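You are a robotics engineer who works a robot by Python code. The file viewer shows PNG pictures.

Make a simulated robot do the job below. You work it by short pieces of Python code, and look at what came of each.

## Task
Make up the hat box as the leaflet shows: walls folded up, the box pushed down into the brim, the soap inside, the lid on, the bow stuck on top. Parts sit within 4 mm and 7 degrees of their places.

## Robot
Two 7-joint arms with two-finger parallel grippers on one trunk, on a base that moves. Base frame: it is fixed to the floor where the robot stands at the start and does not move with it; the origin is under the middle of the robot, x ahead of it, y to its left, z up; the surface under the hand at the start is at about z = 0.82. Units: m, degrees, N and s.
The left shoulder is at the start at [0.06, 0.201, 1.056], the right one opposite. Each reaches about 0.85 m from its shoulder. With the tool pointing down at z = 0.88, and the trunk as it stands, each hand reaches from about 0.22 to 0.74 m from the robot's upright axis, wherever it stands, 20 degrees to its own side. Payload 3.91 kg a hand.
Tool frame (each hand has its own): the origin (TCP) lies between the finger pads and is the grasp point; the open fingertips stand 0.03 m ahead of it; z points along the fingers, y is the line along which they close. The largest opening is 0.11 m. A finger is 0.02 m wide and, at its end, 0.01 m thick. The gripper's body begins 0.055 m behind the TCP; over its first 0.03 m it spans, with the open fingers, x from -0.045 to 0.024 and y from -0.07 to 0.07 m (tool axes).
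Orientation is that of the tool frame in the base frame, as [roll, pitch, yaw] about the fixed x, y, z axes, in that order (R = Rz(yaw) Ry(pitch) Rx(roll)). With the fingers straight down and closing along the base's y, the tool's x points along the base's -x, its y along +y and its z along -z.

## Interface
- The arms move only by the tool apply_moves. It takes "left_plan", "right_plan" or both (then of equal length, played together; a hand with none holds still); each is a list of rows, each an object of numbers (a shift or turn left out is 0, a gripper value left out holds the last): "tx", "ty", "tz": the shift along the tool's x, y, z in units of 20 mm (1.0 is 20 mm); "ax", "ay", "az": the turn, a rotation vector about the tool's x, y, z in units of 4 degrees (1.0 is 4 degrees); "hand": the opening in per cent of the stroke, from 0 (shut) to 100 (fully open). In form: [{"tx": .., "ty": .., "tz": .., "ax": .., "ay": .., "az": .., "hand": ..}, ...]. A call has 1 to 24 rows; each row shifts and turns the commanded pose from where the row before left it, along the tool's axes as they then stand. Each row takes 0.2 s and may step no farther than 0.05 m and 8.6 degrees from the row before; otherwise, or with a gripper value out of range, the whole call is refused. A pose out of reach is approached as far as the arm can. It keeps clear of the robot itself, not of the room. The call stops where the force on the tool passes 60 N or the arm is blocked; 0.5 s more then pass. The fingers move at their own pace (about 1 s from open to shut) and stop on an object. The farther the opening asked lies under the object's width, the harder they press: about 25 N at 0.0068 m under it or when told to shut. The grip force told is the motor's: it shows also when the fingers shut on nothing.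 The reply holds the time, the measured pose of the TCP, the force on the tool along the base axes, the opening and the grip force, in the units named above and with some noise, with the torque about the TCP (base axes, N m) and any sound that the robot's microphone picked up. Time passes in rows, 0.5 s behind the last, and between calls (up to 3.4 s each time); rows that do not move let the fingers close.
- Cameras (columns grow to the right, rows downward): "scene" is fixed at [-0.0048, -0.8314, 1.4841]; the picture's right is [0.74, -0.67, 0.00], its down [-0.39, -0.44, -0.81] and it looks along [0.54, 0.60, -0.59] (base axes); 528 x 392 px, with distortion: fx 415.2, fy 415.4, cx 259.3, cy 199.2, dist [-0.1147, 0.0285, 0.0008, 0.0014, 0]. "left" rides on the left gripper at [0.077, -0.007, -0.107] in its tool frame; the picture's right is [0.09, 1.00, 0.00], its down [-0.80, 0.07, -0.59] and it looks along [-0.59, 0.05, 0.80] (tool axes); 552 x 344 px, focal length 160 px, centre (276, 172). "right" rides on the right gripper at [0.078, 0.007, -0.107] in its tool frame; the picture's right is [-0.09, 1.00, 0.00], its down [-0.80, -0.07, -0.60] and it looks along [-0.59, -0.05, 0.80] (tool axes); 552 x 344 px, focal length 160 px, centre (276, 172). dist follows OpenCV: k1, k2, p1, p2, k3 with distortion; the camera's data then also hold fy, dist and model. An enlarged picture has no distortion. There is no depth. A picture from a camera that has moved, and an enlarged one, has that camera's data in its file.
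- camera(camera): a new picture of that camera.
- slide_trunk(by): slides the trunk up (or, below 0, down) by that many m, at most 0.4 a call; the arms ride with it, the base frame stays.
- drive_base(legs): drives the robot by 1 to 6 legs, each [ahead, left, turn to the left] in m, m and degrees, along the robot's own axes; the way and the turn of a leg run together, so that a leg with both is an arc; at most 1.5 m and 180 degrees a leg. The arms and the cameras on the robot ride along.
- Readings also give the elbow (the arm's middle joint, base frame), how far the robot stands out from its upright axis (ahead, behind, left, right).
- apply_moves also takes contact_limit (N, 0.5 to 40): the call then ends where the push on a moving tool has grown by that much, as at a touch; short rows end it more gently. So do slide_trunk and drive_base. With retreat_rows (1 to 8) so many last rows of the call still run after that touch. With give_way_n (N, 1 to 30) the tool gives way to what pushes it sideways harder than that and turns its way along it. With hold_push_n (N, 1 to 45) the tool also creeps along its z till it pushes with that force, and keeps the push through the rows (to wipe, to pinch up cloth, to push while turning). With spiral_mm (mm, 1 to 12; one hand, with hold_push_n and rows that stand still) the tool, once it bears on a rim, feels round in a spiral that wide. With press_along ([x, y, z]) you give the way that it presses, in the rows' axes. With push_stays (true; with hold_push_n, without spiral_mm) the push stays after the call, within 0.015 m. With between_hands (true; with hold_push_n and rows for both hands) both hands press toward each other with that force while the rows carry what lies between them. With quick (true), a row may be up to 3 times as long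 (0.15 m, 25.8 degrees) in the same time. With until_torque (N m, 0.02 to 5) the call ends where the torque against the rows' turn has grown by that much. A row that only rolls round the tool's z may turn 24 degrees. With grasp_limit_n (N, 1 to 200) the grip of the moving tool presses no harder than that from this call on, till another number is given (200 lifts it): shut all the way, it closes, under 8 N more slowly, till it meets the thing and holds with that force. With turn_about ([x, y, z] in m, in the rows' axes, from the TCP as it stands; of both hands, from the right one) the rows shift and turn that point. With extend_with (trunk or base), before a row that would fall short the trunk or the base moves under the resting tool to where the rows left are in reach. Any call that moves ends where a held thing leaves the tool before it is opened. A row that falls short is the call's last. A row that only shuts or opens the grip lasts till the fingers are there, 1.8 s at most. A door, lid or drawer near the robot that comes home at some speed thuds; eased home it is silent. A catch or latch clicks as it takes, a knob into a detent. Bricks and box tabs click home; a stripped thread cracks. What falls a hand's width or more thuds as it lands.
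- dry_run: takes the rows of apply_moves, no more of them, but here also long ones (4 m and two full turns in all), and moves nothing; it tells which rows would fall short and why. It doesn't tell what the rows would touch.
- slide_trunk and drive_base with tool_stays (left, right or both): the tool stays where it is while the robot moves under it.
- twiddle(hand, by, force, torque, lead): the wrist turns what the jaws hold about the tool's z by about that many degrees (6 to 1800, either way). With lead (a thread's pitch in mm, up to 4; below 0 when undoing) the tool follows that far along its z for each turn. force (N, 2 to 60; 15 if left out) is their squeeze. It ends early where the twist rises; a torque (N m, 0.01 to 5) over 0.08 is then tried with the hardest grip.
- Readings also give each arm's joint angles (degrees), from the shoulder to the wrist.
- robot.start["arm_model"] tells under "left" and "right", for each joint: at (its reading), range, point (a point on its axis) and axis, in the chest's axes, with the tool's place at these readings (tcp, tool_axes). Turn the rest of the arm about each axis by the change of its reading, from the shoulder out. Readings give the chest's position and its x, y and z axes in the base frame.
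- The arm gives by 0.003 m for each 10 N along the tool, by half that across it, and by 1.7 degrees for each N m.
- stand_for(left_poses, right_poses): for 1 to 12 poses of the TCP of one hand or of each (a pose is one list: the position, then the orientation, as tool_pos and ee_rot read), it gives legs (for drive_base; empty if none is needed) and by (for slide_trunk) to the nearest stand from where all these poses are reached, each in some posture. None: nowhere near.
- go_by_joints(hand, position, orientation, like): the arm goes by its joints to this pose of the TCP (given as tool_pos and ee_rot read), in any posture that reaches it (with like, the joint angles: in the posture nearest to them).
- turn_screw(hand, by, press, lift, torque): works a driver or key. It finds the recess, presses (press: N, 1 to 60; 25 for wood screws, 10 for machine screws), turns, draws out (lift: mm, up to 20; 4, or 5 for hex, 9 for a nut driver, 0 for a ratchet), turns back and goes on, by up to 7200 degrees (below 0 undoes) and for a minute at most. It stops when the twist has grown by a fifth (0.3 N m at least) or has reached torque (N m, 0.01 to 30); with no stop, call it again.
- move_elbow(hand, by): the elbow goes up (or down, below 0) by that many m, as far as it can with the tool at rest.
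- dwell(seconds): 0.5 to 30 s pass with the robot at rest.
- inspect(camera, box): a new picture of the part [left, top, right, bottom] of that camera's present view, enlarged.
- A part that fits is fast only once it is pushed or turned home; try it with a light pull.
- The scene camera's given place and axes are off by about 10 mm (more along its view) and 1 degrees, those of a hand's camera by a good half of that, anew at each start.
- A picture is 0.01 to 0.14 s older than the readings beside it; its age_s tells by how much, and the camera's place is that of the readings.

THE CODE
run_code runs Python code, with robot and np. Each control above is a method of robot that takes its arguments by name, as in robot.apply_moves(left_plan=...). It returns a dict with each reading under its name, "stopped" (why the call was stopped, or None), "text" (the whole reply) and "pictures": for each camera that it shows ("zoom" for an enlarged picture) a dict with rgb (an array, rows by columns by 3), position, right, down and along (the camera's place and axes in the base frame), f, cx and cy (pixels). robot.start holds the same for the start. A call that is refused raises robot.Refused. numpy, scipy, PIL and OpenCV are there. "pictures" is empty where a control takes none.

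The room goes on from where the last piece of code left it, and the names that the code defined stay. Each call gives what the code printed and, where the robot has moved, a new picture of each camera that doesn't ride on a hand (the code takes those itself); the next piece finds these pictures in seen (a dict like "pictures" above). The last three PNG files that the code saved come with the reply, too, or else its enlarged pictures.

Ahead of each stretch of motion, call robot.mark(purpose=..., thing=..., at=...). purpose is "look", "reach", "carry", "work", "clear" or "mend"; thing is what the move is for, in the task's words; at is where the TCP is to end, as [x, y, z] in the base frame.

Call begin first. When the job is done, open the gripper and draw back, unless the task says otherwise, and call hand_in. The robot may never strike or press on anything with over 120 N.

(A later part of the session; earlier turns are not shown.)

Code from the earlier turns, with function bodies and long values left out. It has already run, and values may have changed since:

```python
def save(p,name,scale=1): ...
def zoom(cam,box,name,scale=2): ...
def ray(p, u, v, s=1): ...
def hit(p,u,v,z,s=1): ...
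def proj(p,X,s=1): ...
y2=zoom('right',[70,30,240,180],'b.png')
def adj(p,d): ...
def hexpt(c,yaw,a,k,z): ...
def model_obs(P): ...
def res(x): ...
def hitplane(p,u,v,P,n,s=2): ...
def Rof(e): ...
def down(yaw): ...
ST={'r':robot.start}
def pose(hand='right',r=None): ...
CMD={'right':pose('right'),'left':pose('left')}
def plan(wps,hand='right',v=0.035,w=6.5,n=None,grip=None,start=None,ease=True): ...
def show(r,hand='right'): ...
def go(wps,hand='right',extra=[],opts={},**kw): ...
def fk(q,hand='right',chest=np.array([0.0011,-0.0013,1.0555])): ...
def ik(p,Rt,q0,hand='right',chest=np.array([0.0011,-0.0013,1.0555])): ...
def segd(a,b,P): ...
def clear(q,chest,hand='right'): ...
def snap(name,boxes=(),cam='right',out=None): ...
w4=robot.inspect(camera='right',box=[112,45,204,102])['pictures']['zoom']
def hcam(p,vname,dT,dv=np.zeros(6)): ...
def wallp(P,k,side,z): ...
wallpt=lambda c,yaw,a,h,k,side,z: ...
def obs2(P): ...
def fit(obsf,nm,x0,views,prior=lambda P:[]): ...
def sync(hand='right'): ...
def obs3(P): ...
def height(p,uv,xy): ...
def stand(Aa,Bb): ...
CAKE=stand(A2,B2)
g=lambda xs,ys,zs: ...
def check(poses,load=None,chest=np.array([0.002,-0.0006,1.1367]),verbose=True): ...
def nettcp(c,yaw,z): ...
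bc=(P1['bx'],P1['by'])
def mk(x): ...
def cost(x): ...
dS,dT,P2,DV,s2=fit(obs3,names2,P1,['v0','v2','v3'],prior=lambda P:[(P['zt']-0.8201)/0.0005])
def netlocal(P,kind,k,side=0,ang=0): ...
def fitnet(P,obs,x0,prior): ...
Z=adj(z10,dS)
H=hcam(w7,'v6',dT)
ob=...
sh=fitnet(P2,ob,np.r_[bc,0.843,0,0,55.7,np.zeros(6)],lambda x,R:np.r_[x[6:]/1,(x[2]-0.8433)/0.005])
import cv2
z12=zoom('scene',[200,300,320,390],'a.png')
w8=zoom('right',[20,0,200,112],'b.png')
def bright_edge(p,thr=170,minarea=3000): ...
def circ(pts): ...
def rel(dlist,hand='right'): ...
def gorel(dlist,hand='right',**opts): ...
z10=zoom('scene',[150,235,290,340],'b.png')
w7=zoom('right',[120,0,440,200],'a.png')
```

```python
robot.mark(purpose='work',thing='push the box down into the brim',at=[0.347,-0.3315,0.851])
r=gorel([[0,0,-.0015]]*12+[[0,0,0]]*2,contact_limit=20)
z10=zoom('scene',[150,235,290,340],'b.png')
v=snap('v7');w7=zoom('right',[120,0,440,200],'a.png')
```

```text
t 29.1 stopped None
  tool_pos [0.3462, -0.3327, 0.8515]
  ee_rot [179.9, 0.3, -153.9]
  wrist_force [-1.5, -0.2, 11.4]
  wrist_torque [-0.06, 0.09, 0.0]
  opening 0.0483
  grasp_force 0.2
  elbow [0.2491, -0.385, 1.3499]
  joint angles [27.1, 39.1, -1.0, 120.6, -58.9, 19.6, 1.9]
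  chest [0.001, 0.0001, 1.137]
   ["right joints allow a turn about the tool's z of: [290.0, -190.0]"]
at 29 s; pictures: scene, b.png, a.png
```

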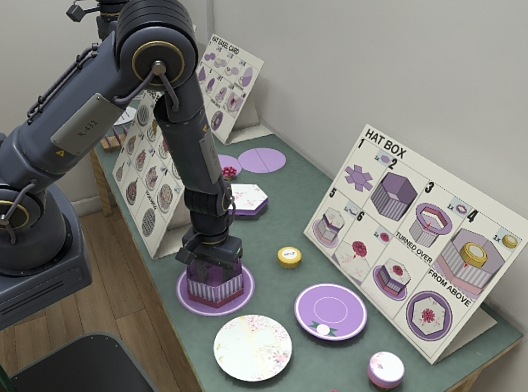

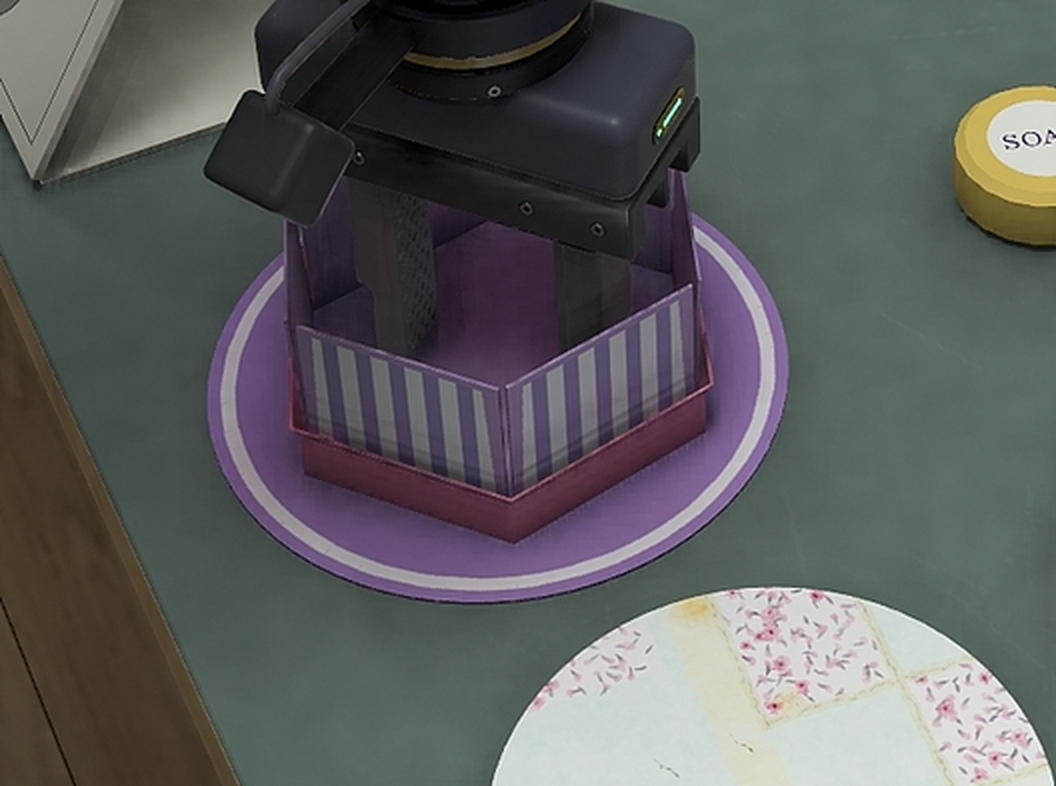

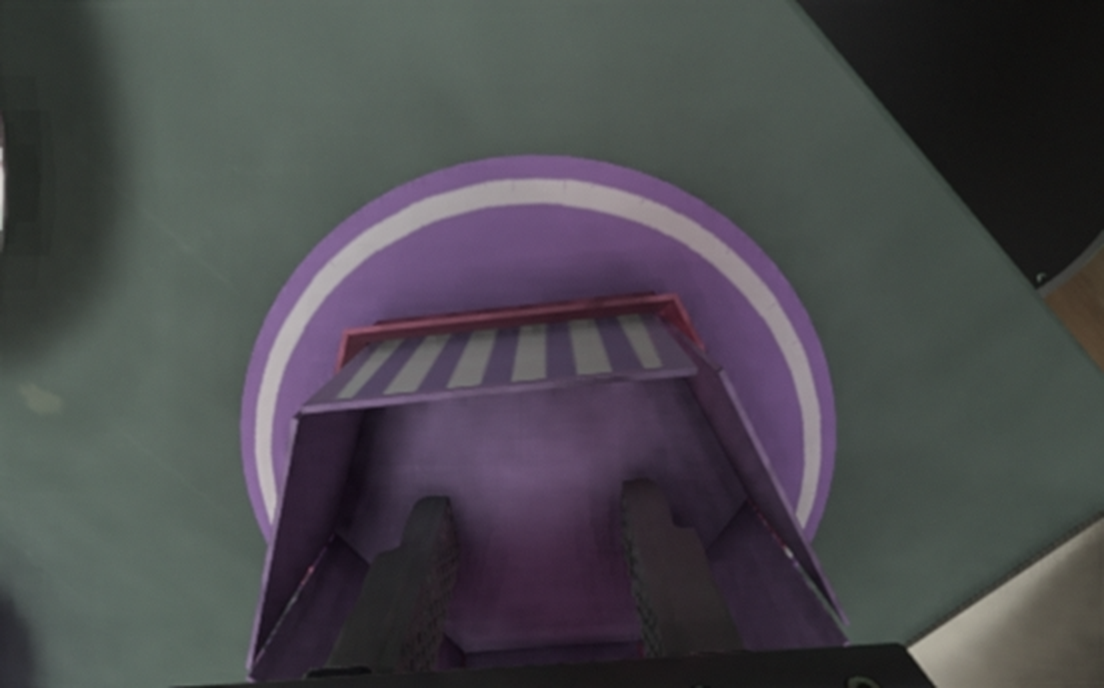

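```python
z13=zoom('scene',[260,235,320,280],'a.png'); save(w4,'b.png',2)
def label_edge(p,seed=None):
    im=p['rgb'].astype(np.float32); m=((im[...,2]>150)&(im[...,1]>150)&(np.abs(im[...,2]-im[...,1])<25)).astype(np.uint8)
    m=cv2.morphologyEx(m,cv2.MORPH_OPEN,np.ones((3,3),np.uint8))
    cs,_=cv2.findContours(m,cv2.RETR_EXTERNAL,cv2.CHAIN_APPROX_NONE)
    c=max([c for c in cs if seed is None or cv2.pointPolygonTest(cv2.convexHull(c),seed,False)>0],key=cv2.contourArea)
    return cv2.convexHull(c)[:,0,:].astype(float)
def yellow_edge(p):
    im=p['rgb'].astype(np.float32); m=((im[...,0]-im[...,2]>35)&(im[...,1]-im[...,2]>25)).astype(np.uint8)
    m=cv2.morphologyEx(m,cv2.MORPH_OPEN,np.ones((3,3),np.uint8))
    cs,_=cv2.findContours(m,cv2.RETR_EXTERNAL,cv2.CHAIN_APPROX_NONE); c=max(cs,key=cv2.contourArea); return cv2.convexHull(c)[:,0,:].astype(float)
for zz in(0.836,0.838,0.84,0.842):
  for nm,p in[('scene',adj(z13,dS)),('hand v2',hcam(w4,'v2',dT,DV['v2']))]:
    ye=yellow_edge(p); e=label_edge(p,tuple(float(a) for a in ye.mean(0))); pts=np.array([hit(p,u,v,zz) for u,v in e]); print(zz,nm,len(e),circ(pts))
p=adj(z13,dS); ye=yellow_edge(p); print('soap width',(ye[:,0].max()-ye[:,0].min())/p['f']*((np.array([0.515,-0.385,0.83])-p['position'])@p['along']))
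Z=adj(z10,dS)
for k,uv in[(4,(503,389)),(3,(297,326)),(5,(693,285))]:
    print(k,height(Z,uv,hexpt((0.347,-0.3324),P2['byaw'],0.0628,k,0)))
```

```text
0.836 scene 51 (array([ 0.5222, -0.3792]), np.float64(0.016790494050686763), np.float64(5.437881326065459e-05))
0.836 hand v2 60 (array([ 0.5165, -0.3879]), np.float64(0.01713652008554999), np.float64(2.1059107613843627e-05))
0.838 scene 51 (array([ 0.5206, -0.3807]), np.float64(0.016738224208031352), np.float64(5.4209528664022826e-05))
0.838 hand v2 60 (array([ 0.5167, -0.3865]), np.float64(0.017010210052417356), np.float64(2.09038849334588e-05))
0.84 scene 51 (array([ 0.5189, -0.3821]), np.float64(0.01668595436539985), np.float64(5.404024406741809e-05))
0.84 hand v2 60 (array([ 0.517 , -0.3852]), np.float64(0.0168839000193077), np.float64(2.0748662253066563e-05))
0.842 scene 51 (array([ 0.5173, -0.3835]), np.float64(0.016633684522745752), np.float64(5.387095947080461e-05))
0.842 hand v2 60 (array([ 0.5172, -0.3839]), np.float64(0.016757589986171027), np.float64(2.0593439572675708e-05))
soap width 0.05402828495857577
4 (np.float64(0.8808), np.float64(0.0005))
3 (np.float64(0.8795), np.float64(0.0006))
5 (np.float64(0.8796), np.float64(0.0013))
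at 29 s; pictures: a.png, b.png
```

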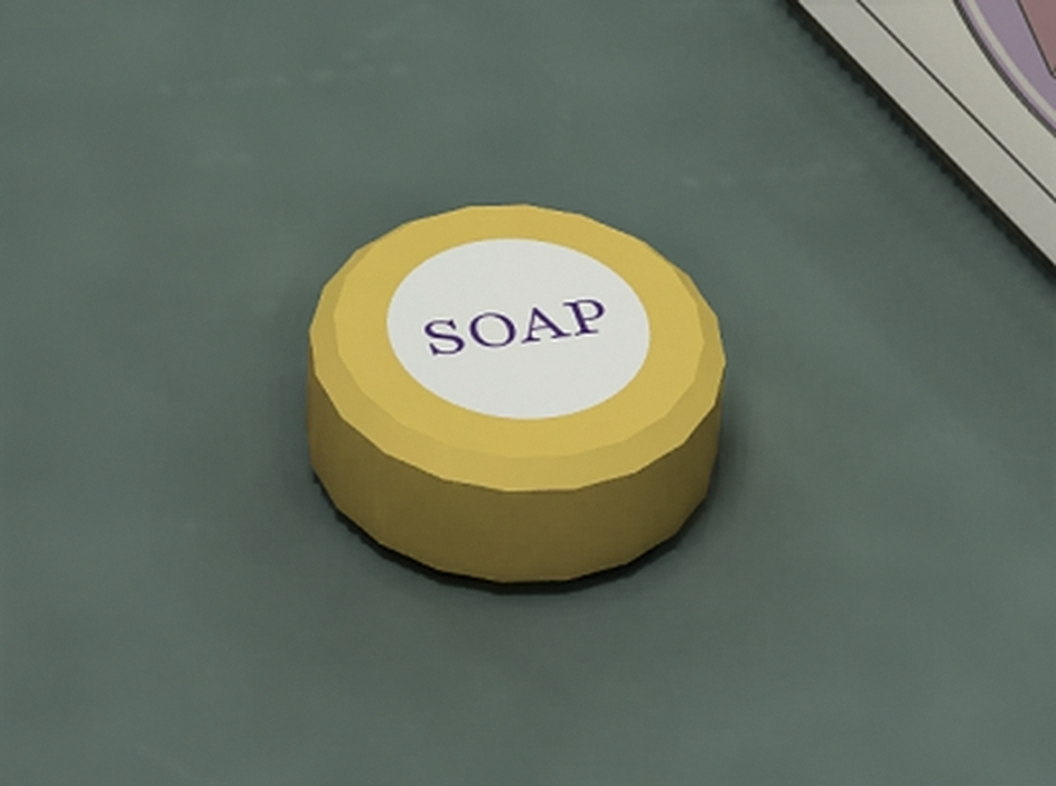

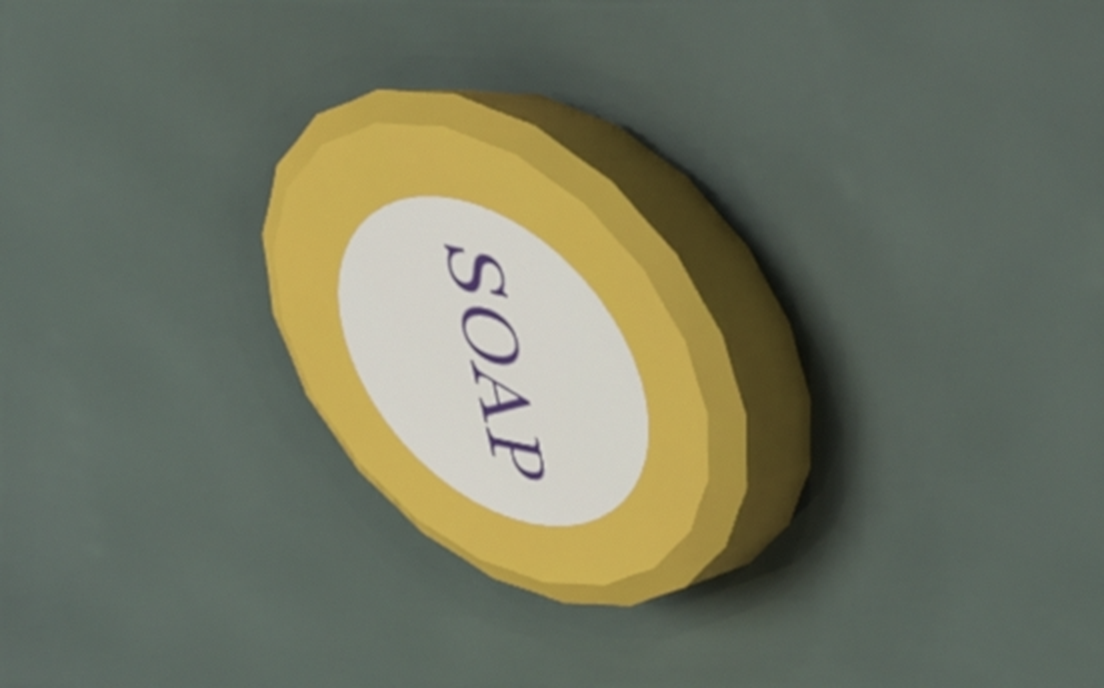

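```python
print(CMD['right'][0])
robot.mark(purpose='clear',thing='box',at=[0.347,-0.3315,0.925])
Y=down(206.15); S=np.array([0.5172,-0.3837,0])
wps=[([0.3469,-0.3315,0.915],Y),([0.365,-0.337,0.94],Y),([0.46,-0.366,0.942],Y),(S+[-0.004,0,0.90],Y),(S+[0,0,0.882],Y)]
rows,poses=plan(wps,v=0.03,grip=(70,5)); check(poses,verbose=False); print(np.array([p for p,_ in poses]))
k=4
r=robot.apply_moves(right_plan=rows[:0]+rows) if False else None
robot.mark(purpose='reach',thing='soap',at=[0.5172,-0.3837,0.854])
r=go(wps,v=0.03,grip=(70,5))
v=snap('v8');w9=zoom('right',[190,80,370,192],'a.png')
z14=zoom('scene',[170,235,270,320],'b.png')
```

```text
[ 0.3469 -0.3315  0.846 ]
min [0.05  0.052 0.098]
[[ 0.3469 -0.3315  0.8586]
 [ 0.3469 -0.3315  0.8822]
 [ 0.3469 -0.3315  0.9089]
 [ 0.3575 -0.3347  0.9357]
 [ 0.3796 -0.3414  0.9408]
 [ 0.4074 -0.3498  0.9415]
 [ 0.4369 -0.3588  0.9419]
 [ 0.4632 -0.367   0.9418]
 [ 0.4887 -0.3762  0.9299]
 [ 0.5091 -0.3831  0.9079]
 [ 0.5158 -0.3837  0.8909]
 [ 0.5172 -0.3837  0.882 ]]
t 32.1 stopped None
  tool_pos [0.5162, -0.3826, 0.884]
  ee_rot [179.7, 0.5, -153.8]
  wrist_force [0.1, 0.5, 0.2]
  wrist_torque [-0.02, 0.01, 0.02]
  opening 0.0765
  grasp_force 0.0
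  elbow [0.2806, -0.4004, 1.2966]
  joint angles [30.7, 49.5, 13.3, 81.9, -39.3, 48.0, -22.5]
  chest [0.0025, -0.0013, 1.1358]
   ["right joints allow a turn about the tool's z of: [260.0, -160.0]"]
at 32 s; pictures: scene, a.png, b.png
```

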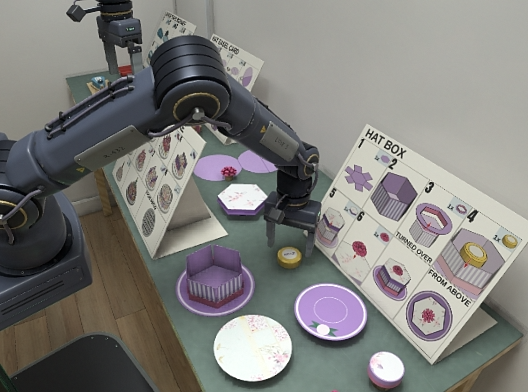

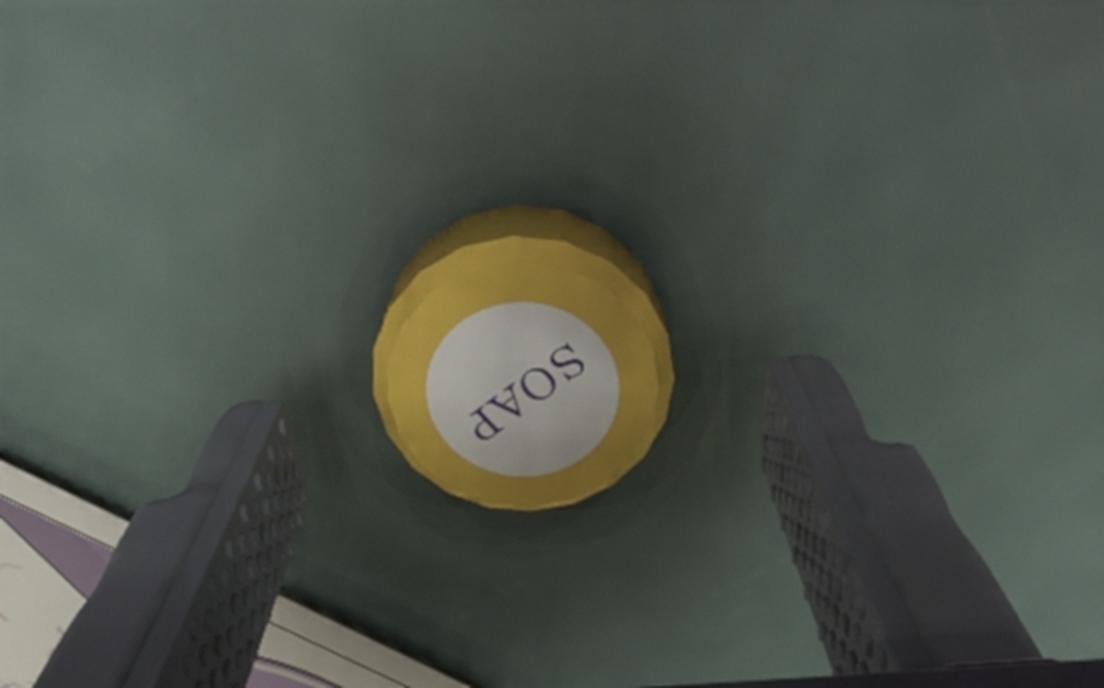

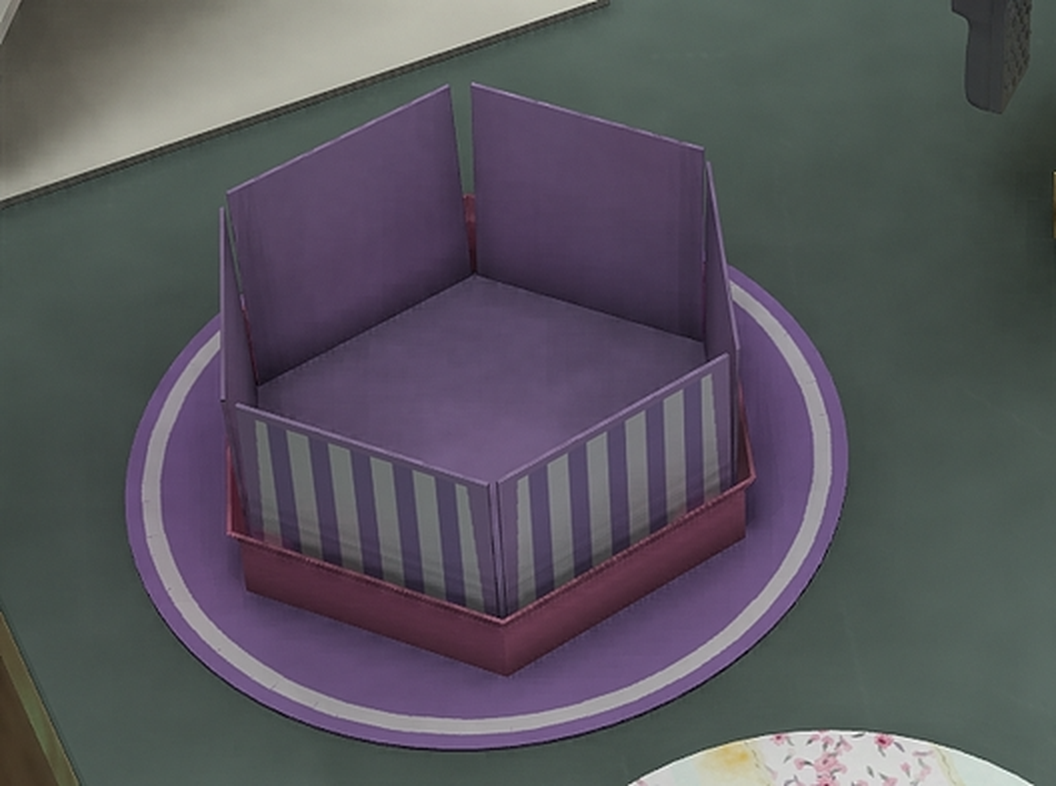

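```python
H=hcam(w9,'v8',dT); ye=yellow_edge(H)
im=H['rgb'].astype(np.float32); m=((np.abs(im[...,2]-im[...,0])<14)&(im[...,0]>100)).astype(np.uint8); m=cv2.morphologyEx(m,cv2.MORPH_OPEN,np.ones((3,3),np.uint8))
cs,_=cv2.findContours(m,cv2.RETR_EXTERNAL,cv2.CHAIN_APPROX_NONE); c=max(cs,key=cv2.contourArea); e=cv2.convexHull(c)[:,0,:].astype(float)
c_,r_,s_=circ(np.array([hit(H,u,v,0.842) for u,v in e])); print(c_,r_,s_); tp,tR=pose(); print('in tool',tR.inv().apply(np.r_[c_,0.83]-tp))
Z=adj(z14,dS)
tops={0:[(449,85),(228,191)],1:[(221,208),(221,400)],2:[(237,405),(491,484)],3:[(498,483),(727,354)],4:[(738,349),(709,162)],5:[(703,147),(472,84)]}
def walls(Z,tops,zz,c,yaw):
    for k,uvs in tops.items():
        t=np.radians(yaw+60*k+30); nn=np.array([np.cos(t),np.sin(t)]); tt=np.array([-np.sin(t),np.cos(t)])
        X=np.array([hit(Z,*uv,zz,2)[:2]-c for uv in uvs]); print(k,round(np.degrees(t)),(X@nn).round(4),(X@tt).round(4))
for zz in(0.880,0.881): print(zz); walls(Z,tops,zz,np.array([0.347,-0.3324]),56.2)
print('rim',[hit(Z,*uv,0.8425,2) for uv in[(228,533),(503,624),(755,479)]],[hexpt((P2['bx'],P2['by']),P2['byaw'],P2['ba'],k,0) for k in(3,4,5)])
print('floor corner',height(Z,(476,274),hexpt((0.347,-0.3324),P2['byaw'],0.0615,1,0)))
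```

```text
[ 0.5169 -0.3839] 0.016276485151987662 4.944645032215933e-05
in tool [ 0.0005 -0.0017  0.054 ]
0.88
0 86 [0.0582 0.0587] [-0.0302  0.0298]
1 146 [0.0568 0.0571] [-0.0305  0.0297]
2 206 [0.0543 0.0541] [-0.0306  0.0302]
3 266 [0.0539 0.0535] [-0.0305  0.0298]
4 326 [0.0551 0.0554] [-0.0303  0.0303]
5 386 [0.0581 0.0576] [-0.0294  0.0304]
0.881
0 86 [0.0573 0.0578] [-0.0296  0.0303]
1 146 [0.0567 0.057 ] [-0.0294  0.0307]
2 206 [0.0551 0.055 ] [-0.0301  0.0307]
3 266 [0.0547 0.0543] [-0.0309  0.0293]
4 326 [0.055  0.0553] [-0.0312  0.0292]
5 386 [0.0571 0.0566] [-0.0299  0.0299]
rim [array([ 0.2792, -0.3274,  0.8425]), array([ 0.3088, -0.3883,  0.8425]), array([ 0.3762, -0.393 ,  0.8425])] [array([ 0.2794, -0.3279,  0.    ]), array([ 0.3093, -0.3886,  0.    ]), array([ 0.3769, -0.3931,  0.    ])]
floor corner (np.float64(0.8213), np.float64(0.0001))
at 32 s; pictures: none, as the robot has not moved
```

```python
p,R=CMD['right']; tgt=p+R.apply([0.0005,-0.0015,0]); tgt[2]=0.853
r=go([(tgt,R)],n=4,grip=58,extra=[dict(hand=0)])
z15=zoom('scene',[250,215,330,275],'b.png')
```

```text
t 34.3 stopped None
  tool_pos [0.5156, -0.3863, 0.8562]
  ee_rot [180.0, 0.2, -153.9]
  wrist_force [-0.4, -0.5, -0.7]
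  wrist_torque [0.03, 0.03, 0.02]
  opening 0.053
  grasp_force 11.8
  elbow [0.2887, -0.4037, 1.2803]
  joint angles [31.4, 53.0, 12.6, 80.9, -41.2, 45.6, -21.5]
  chest [0.0025, -0.0013, 1.1353]
   ["right joints allow a turn about the tool's z of: [260.0, -160.0]"]
at 34 s; pictures: scene, b.png
```

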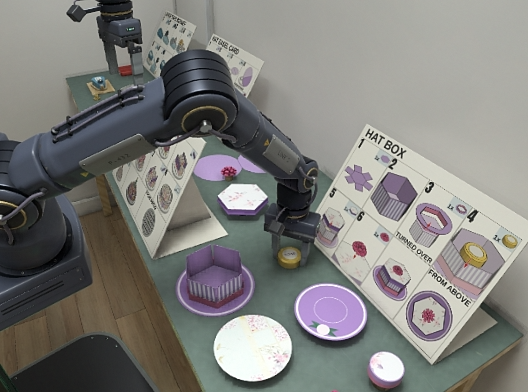

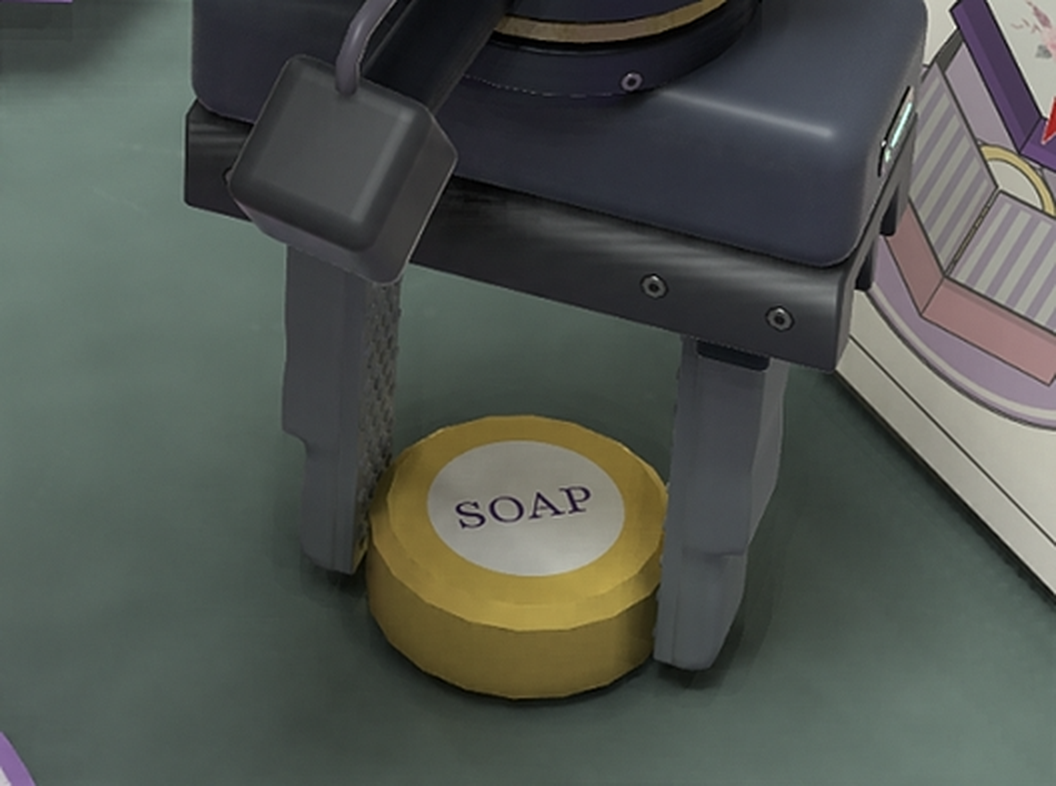

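```python
CMD['right']=(CMD['right'][0]+[0,0,0.002],CMD['right'][1])
robot.mark(purpose='carry',thing='soap, into the box',at=[0.3468,-0.3322,0.856])
p,R=CMD['right']
r=go([(p+[-0.006,0.002,0.04],R),([0.465,-0.368,0.938],R),([0.375,-0.341,0.94],R),([0.3475,-0.3322,0.918],R)],v=0.03)
v=snap('v9');w10=zoom('right',[160,60,400,210],'a.png')
z15=zoom('scene',[170,215,280,320],'b.png')
```

```text
t 36.8 stopped None
  tool_pos [0.3462, -0.3334, 0.9169]
  ee_rot [180.0, 0.3, -153.7]
  wrist_force [-0.8, 0.4, -0.3]
  wrist_torque [0.01, -0.01, -0.02]
  opening 0.053
  grasp_force 12.1
  elbow [0.1928, -0.3824, 1.3896]
  joint angles [31.9, 27.6, 8.8, 122.7, -48.5, 30.1, -8.0]
  chest [0.0016, -0.0011, 1.1369]
   ["right joints allow a turn about the tool's z of: [280.0, -180.0]"]
at 37 s; pictures: scene, a.png, b.png
```

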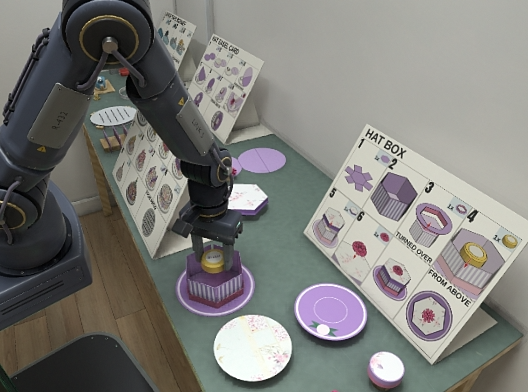

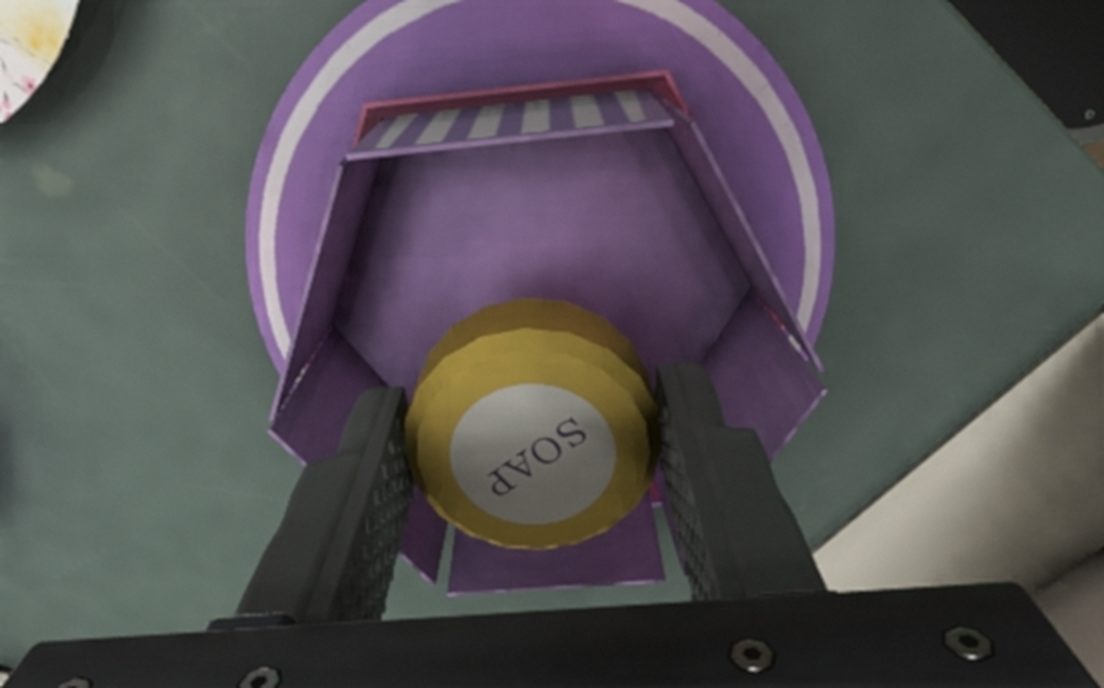

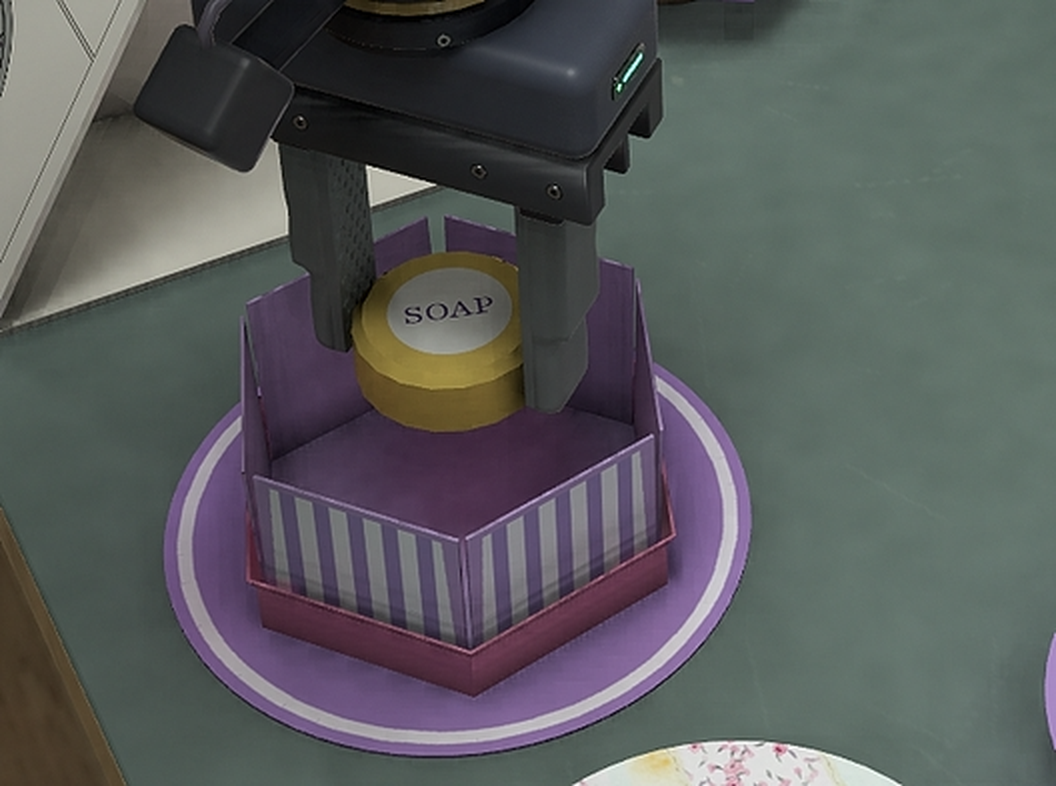

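```python
def grey_edge(p,seed,thr=90):
    im=p['rgb'].astype(np.float32); m=((np.abs(im[...,2]-im[...,0])<16)&(np.abs(im[...,1]-im[...,0])<14)&(im[...,0]>thr)).astype(np.uint8); m=cv2.morphologyEx(m,cv2.MORPH_OPEN,np.ones((3,3),np.uint8))
    cs,_=cv2.findContours(m,cv2.RETR_EXTERNAL,cv2.CHAIN_APPROX_NONE); c=max([c for c in cs if cv2.pointPolygonTest(cv2.convexHull(c),seed,False)>0],key=cv2.contourArea); return cv2.convexHull(c)[:,0,:].astype(float)
H=hcam(w10,'v9',dT); Z=adj(z15,dS)
for zz in(0.902,0.904,0.906):
    print(zz,'hand',circ(np.array([hit(H,u,v,zz) for u,v in grey_edge(H,(266.,225.),80)])),'scene',hit(Z,450,310,zz,2))
tops9={0:[(826,391)],1:[(691,121),(822,367)],2:[(346,157),(675,122)],3:[(342,163),(270,428)],4:[(270,431),(436,583)],5:[(447,594),(664,580)]}
for zz in(0.88,0.881): walls(H,tops9,zz,np.array([0.347,-0.3324]),56.2)
print('rim',[hit(H,*uv,0.8425,2) for uv in[(362,104),(670,71)]])
```

```text
0.902 hand (array([ 0.3462, -0.3335]), np.float64(0.016292618440541886), np.float64(6.651991055368076e-05)) scene [ 0.3488 -0.3319  0.902 ]
0.904 hand (array([ 0.345, -0.334]), np.float64(0.016033988390540575), np.float64(6.546396930916452e-05)) scene [ 0.3475 -0.3337  0.904 ]
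0.906 hand (array([ 0.3437, -0.3344]), np.float64(0.015775358340540543), np.float64(6.440802806465701e-05)) scene [ 0.3463 -0.3354  0.906 ]
0 86 [0.0565] [0.0316]
1 146 [0.0567 0.0572] [ 0.0321 -0.0271]
2 206 [0.0562 0.0563] [ 0.0303 -0.0302]
3 266 [0.0547 0.0546] [-0.0322  0.0303]
4 326 [0.0542 0.0534] [-0.0316  0.0276]
5 386 [0.0549 0.0548] [-0.0301  0.0294]
0 86 [0.0559] [0.0319]
1 146 [0.0567 0.0571] [ 0.0324 -0.0264]
2 206 [0.0564 0.0565] [ 0.03   -0.0301]
3 266 [0.0546 0.0545] [-0.0325  0.0296]
4 326 [0.0535 0.0527] [-0.0318  0.0269]
5 386 [0.054  0.0539] [-0.0299  0.0292]
rim [array([ 0.3081, -0.3893,  0.8425]), array([ 0.2781, -0.328 ,  0.8425])]
at 37 s; pictures: none, as the robot has not moved
```

```python
r=gorel([[0,0.0004,-.008],[0,0.0004,-.016],[0,0,-.018],[0,0,-.012]])
r=gorel([[0,0,-.003],[0,0,-.002],[0,0,-.002],[0,0,-.0015],[0,0,-.0015],[0,0,-.0015]],contact_limit=3)
v=snap('v10');w10=zoom('right',[160,60,400,210],'a.png')
```

```text
t 37.9 stopped None
  tool_pos [0.3482, -0.3319, 0.8611]
  ee_rot [-179.9, 0.2, -153.7]
  wrist_force [-0.4, 0.1, 0.2]
  wrist_torque [0.04, 0.04, 0.03]
  opening 0.053
  grasp_force 12.4
  elbow [0.2391, -0.382, 1.3575]
  joint angles [27.9, 37.1, 1.0, 121.1, -57.5, 21.7, 0.5]
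  chest [0.0019, -0.001, 1.1369]
   ["right joints allow a turn about the tool's z of: [280.0, -180.0]"]
t 39.3 stopped stopped in row 4 (right hand): the force on the tool changed by as much as was asked; the commanded pose now lies on the row's line, as far along as the tool got
  tool_pos [0.3469, -0.3322, 0.857]
  ee_rot [-179.9, 0.2, -153.7]
  wrist_force [-0.4, -0.2, -0.8]
  wrist_torque [-0.02, 0.01, -0.01]
  opening 0.053
  grasp_force 12.8
  elbow [0.2458, -0.3844, 1.3561]
  joint angles [27.3, 38.2, -0.1, 120.8, -58.5, 20.7, 1.6]
  chest [0.0018, -0.0011, 1.1369]
   ["right joints allow a turn about the tool's z of: [290.0, -180.0]", "stopped in row 4 (right hand): the force on the tool changed by as much as was asked; the commanded pose now lies on the row's line, as far along as the tool got"]
at 39 s; pictures: scene, a.png
```

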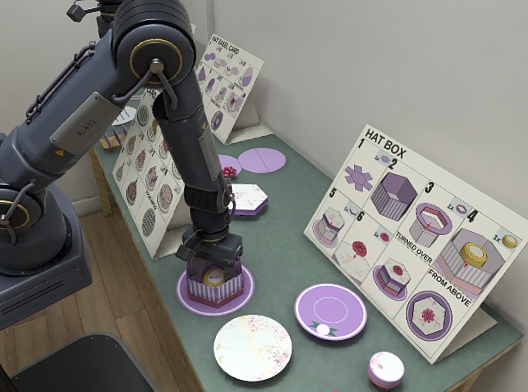

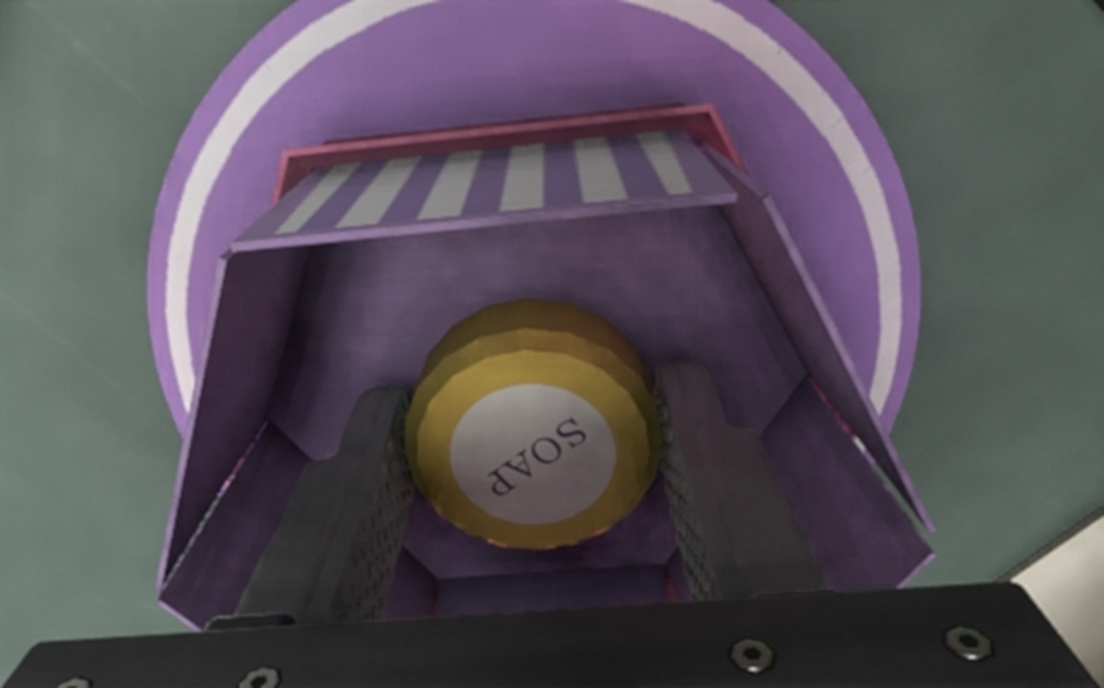

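```python
CMD['right']=(np.array([0.3472,-0.332,0.8567]),down(206.2))
lc=np.array([P2['lx'],P2['ly'],0]); lyaw=P2['lyaw']+210
u=lambda a:np.array([np.cos(np.radians(a)),np.sin(np.radians(a)),0])
GL=lc+0.0355*u(lyaw); print(GL,lyaw)
Y=down(206.2)
wps=[([0.3472,-0.332,0.915],Y),([0.37,-0.336,0.942],down(208)),([0.47,-0.318,0.95],down(219)),([0.535,-0.235,0.938],down(lyaw)),(GL+[0,0,0.905],down(lyaw))]
rows,poses=plan(wps,v=0.03); check(poses+[(GL+[0,0,0.882],down(lyaw))]); print(robot.dry_run(right_plan=rows)['text'])
```

```text
[ 0.5428 -0.1891  0.    ] 226.413006893329
[ 0.347 -0.332  0.87 ] -154 [0.207 0.053 0.1  ] [ 29.  36.   2. 121. -56.  23.  -1.]
[ 0.347 -0.332  0.894] -154 [0.219 0.053 0.105] [ 30.  32.   6. 122. -52.  27.  -5.]
[ 0.348 -0.332  0.921] -154 [0.226 0.053 0.111] [ 31.  27.   9. 122. -47.  32.  -9.]
[ 0.37  -0.336  0.942] -152 [0.213 0.052 0.111] [ 32.  26.  12. 118. -42.  37. -15.]
[ 0.397 -0.334  0.946] -149 [0.19  0.044 0.102] [ 31.  29.  14. 112. -41.  41. -17.]
[ 0.429 -0.329  0.949] -146 [0.164 0.033 0.094] [ 29.  32.  15. 106. -41.  44. -20.]
[ 0.459 -0.322  0.95 ] -142 [0.139 0.029 0.09 ] [ 27.  36.  17. 100. -41.  48. -23.]
[ 0.482 -0.311  0.95 ] -140 [0.12  0.034 0.088] [ 25.  39.  17.  96. -41.  50. -25.]
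[ 0.504 -0.29   0.948] -137 [0.104 0.033 0.082] [ 22.  42.  18.  92. -42.  52. -25.]
[ 0.523 -0.263  0.944] -135 [0.099 0.028 0.078] [ 19.  46.  18.  88. -42.  54. -24.]
[ 0.535 -0.236  0.938] -134 [0.106 0.032 0.073] [ 16.  48.  18.  86. -43.  54. -22.]
[ 0.54  -0.213  0.926] -134 [0.115 0.037 0.064] [ 13.  51.  18.  85. -44.  54. -19.]
[ 0.543 -0.196  0.912] -134 [0.123 0.031 0.054] [ 11.  54.  17.  84. -44.  52. -17.]
[ 0.543 -0.189  0.905] -134 [0.127 0.028 0.049] [ 10.  55.  17.  84. -45.  52. -16.]
[ 0.543 -0.189  0.882] -134 [0.12  0.021 0.037] [ 11.  57.  16.  84. -46.  49. -15.]
min [0.099 0.021 0.037]
every row is in reach
at 39 s; pictures: scene
```

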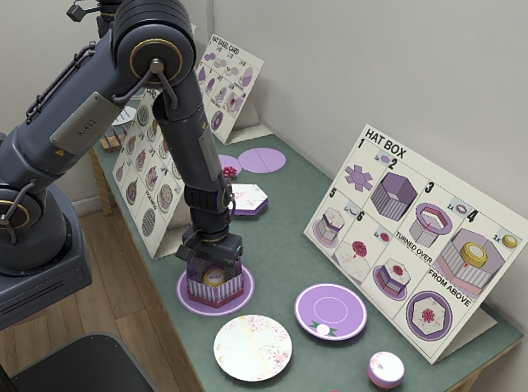

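```python
lyaw=P2['lyaw']+270; GL=lc+0.0355*u(lyaw); print(GL,lyaw)
wps=[([0.3472,-0.332,0.915],Y),([0.37,-0.338,0.942],down(212)),([0.47,-0.33,0.95],down(245)),([0.555,-0.255,0.938],down(278)),(GL+[0,0,0.905],down(lyaw))]
rows,poses=plan(wps,v=0.03,w=7); check(poses+[(GL+[0,0,0.882],down(lyaw))]); print(robot.dry_run(right_plan=rows)['text'], max(abs(r_['az'])*4 for r_ in rows))
check([(np.r_[np.array(bc)+0.0355*u(266.2)[:2],0.905],down(266.2))])
zq=zoom('scene',[130,90,290,270],'a.png')
print(proj(adj(zq,dS),CAKE[39],2),CAKE[39])
```

```text
[ 0.5773 -0.1974  0.    ] 286.413006893329
[ 0.347 -0.332  0.87 ] -154 [0.207 0.053 0.1  ] [ 29.  36.   2. 121. -56.  23.  -1.]
[ 0.347 -0.332  0.894] -154 [0.219 0.053 0.105] [ 30.  32.   6. 122. -52.  27.  -5.]
[ 0.348 -0.333  0.921] -153 [0.226 0.053 0.111] [ 31.  27.   9. 122. -47.  32. -10.]
[ 0.37  -0.338  0.942] -148 [0.21  0.055 0.112] [ 33.  26.  13. 117. -43.  37. -19.]
[ 0.39  -0.338  0.945] -142 [0.192 0.052 0.106] [ 33.  28.  15. 114. -42.  40. -25.]
[ 0.411 -0.336  0.948] -135 [0.173 0.05  0.101] [ 33.  30.  17. 109. -43.  43. -31.]
[ 0.433 -0.335  0.949] -128 [0.154 0.049 0.099] [ 32.  33.  19. 105. -43.  46. -37.]
[ 0.454 -0.332  0.95 ] -121 [0.136 0.048 0.098] [ 32.  36.  21. 101. -43.  49. -44.]
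[ 0.474 -0.329  0.95 ] -114 [0.119 0.048 0.1  ] [ 31.  38.  22.  97. -44.  51. -51.]
[ 0.493 -0.321  0.949] -106 [0.104 0.045 0.099] [ 30.  41.  24.  93. -45.  54. -57.]
[ 0.513 -0.306  0.947] -99 [0.09  0.041 0.097] [ 28.  44.  25.  89. -46.  56. -63.]
[ 0.531 -0.288  0.944] -91 [0.086 0.039 0.095] [ 26.  47.  26.  85. -48.  58. -68.]
[ 0.547 -0.267  0.941] -85 [0.095 0.042 0.091] [ 24.  50.  27.  82. -49.  60. -72.]
[ 0.559 -0.247  0.935] -80 [0.106 0.049 0.087] [ 21.  53.  28.  79. -50.  61. -74.]
[ 0.569 -0.224  0.922] -77 [0.091 0.058 0.077] [ 19.  57.  28.  77. -51.  61. -76.]
[ 0.575 -0.206  0.91 ] -74 [0.086 0.057 0.068] [ 17.  60.  27.  75. -52.  60. -76.]
[ 0.577 -0.197  0.905] -74 [0.087 0.056 0.064] [ 16.  61.  27.  75. -52.  60. -76.]
[ 0.577 -0.197  0.882] -74 [0.077 0.049 0.052] [ 16.  63.  26.  74. -54.  58. -76.]
min [0.077 0.039 0.052]
every row is in reach 7.620147748988573
[ 0.345 -0.368  0.905] -94 [0.204 0.118 0.138] [ 46.  30.  19. 119. -54.  34. -70.]
min [0.204 0.118 0.138]
[522.141  239.7318] [ 0.4354 -0.2122  1.079 ]
at 39 s; pictures: scene, a.png
```

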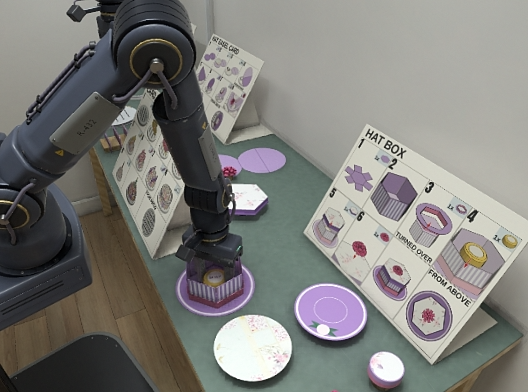

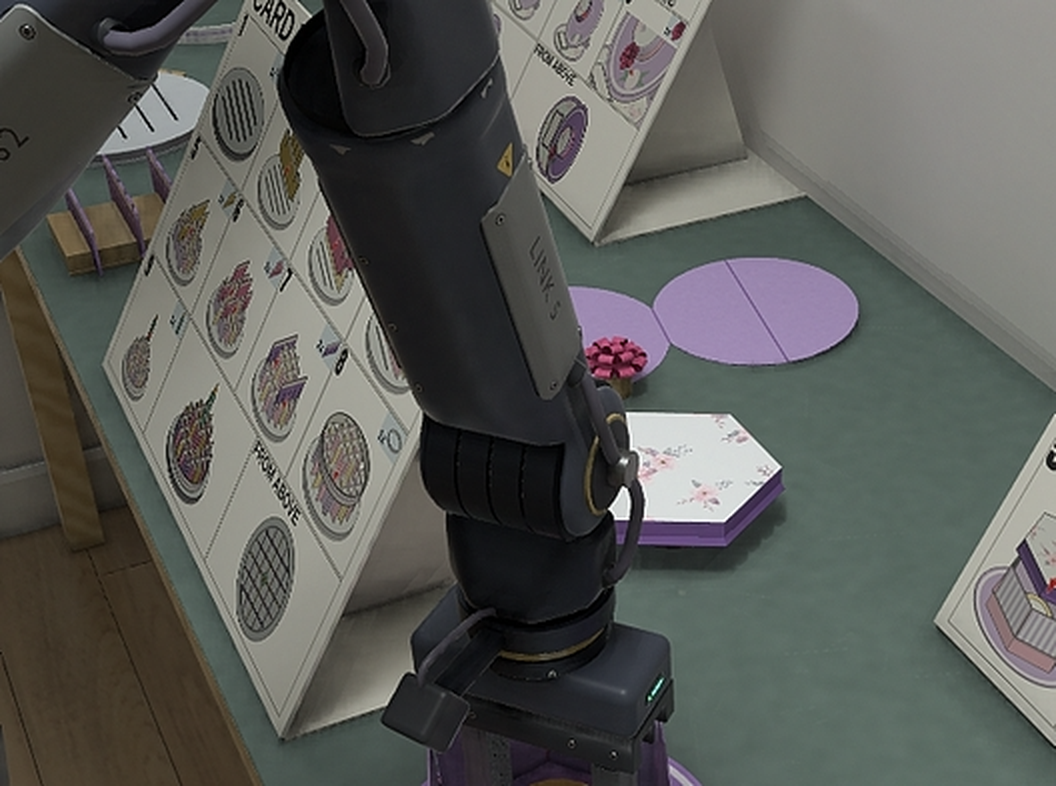

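```python
robot.mark(purpose='clear',thing='soap',at=[0.3472,-0.332,0.92])
r=robot.apply_moves(right_plan=[dict(hand=55.5)]); ST['r']=r; print(r['right_opening'])
robot.mark(purpose='reach',thing='lid',at=[0.5773,-0.1974,0.8823])
r=go(wps,v=0.03,w=7,grip=(100,5))
v=snap('v11');w11=zoom('right',[150,60,400,216],'a.png')
z16=zoom('scene',[170,235,270,320],'b.png')
```

```text
0.0613
t 43.7 stopped None
  tool_pos [0.5766, -0.1963, 0.906]
  ee_rot [-179.5, -0.1, -73.7]
  wrist_force [-0.1, 0.6, -0.1]
  wrist_torque [-0.01, -0.03, 0.02]
  opening 0.11
  grasp_force 0.1
  elbow [0.3405, -0.3358, 1.271]
  joint angles [15.8, 59.7, 27.1, 75.8, -52.6, 59.5, -75.1]
  chest [0.0017, -0.001, 1.1371]
   ["right joints allow a turn about the tool's z of: [290.0, -100.0]"]
at 44 s; pictures: scene, a.png, b.png
```

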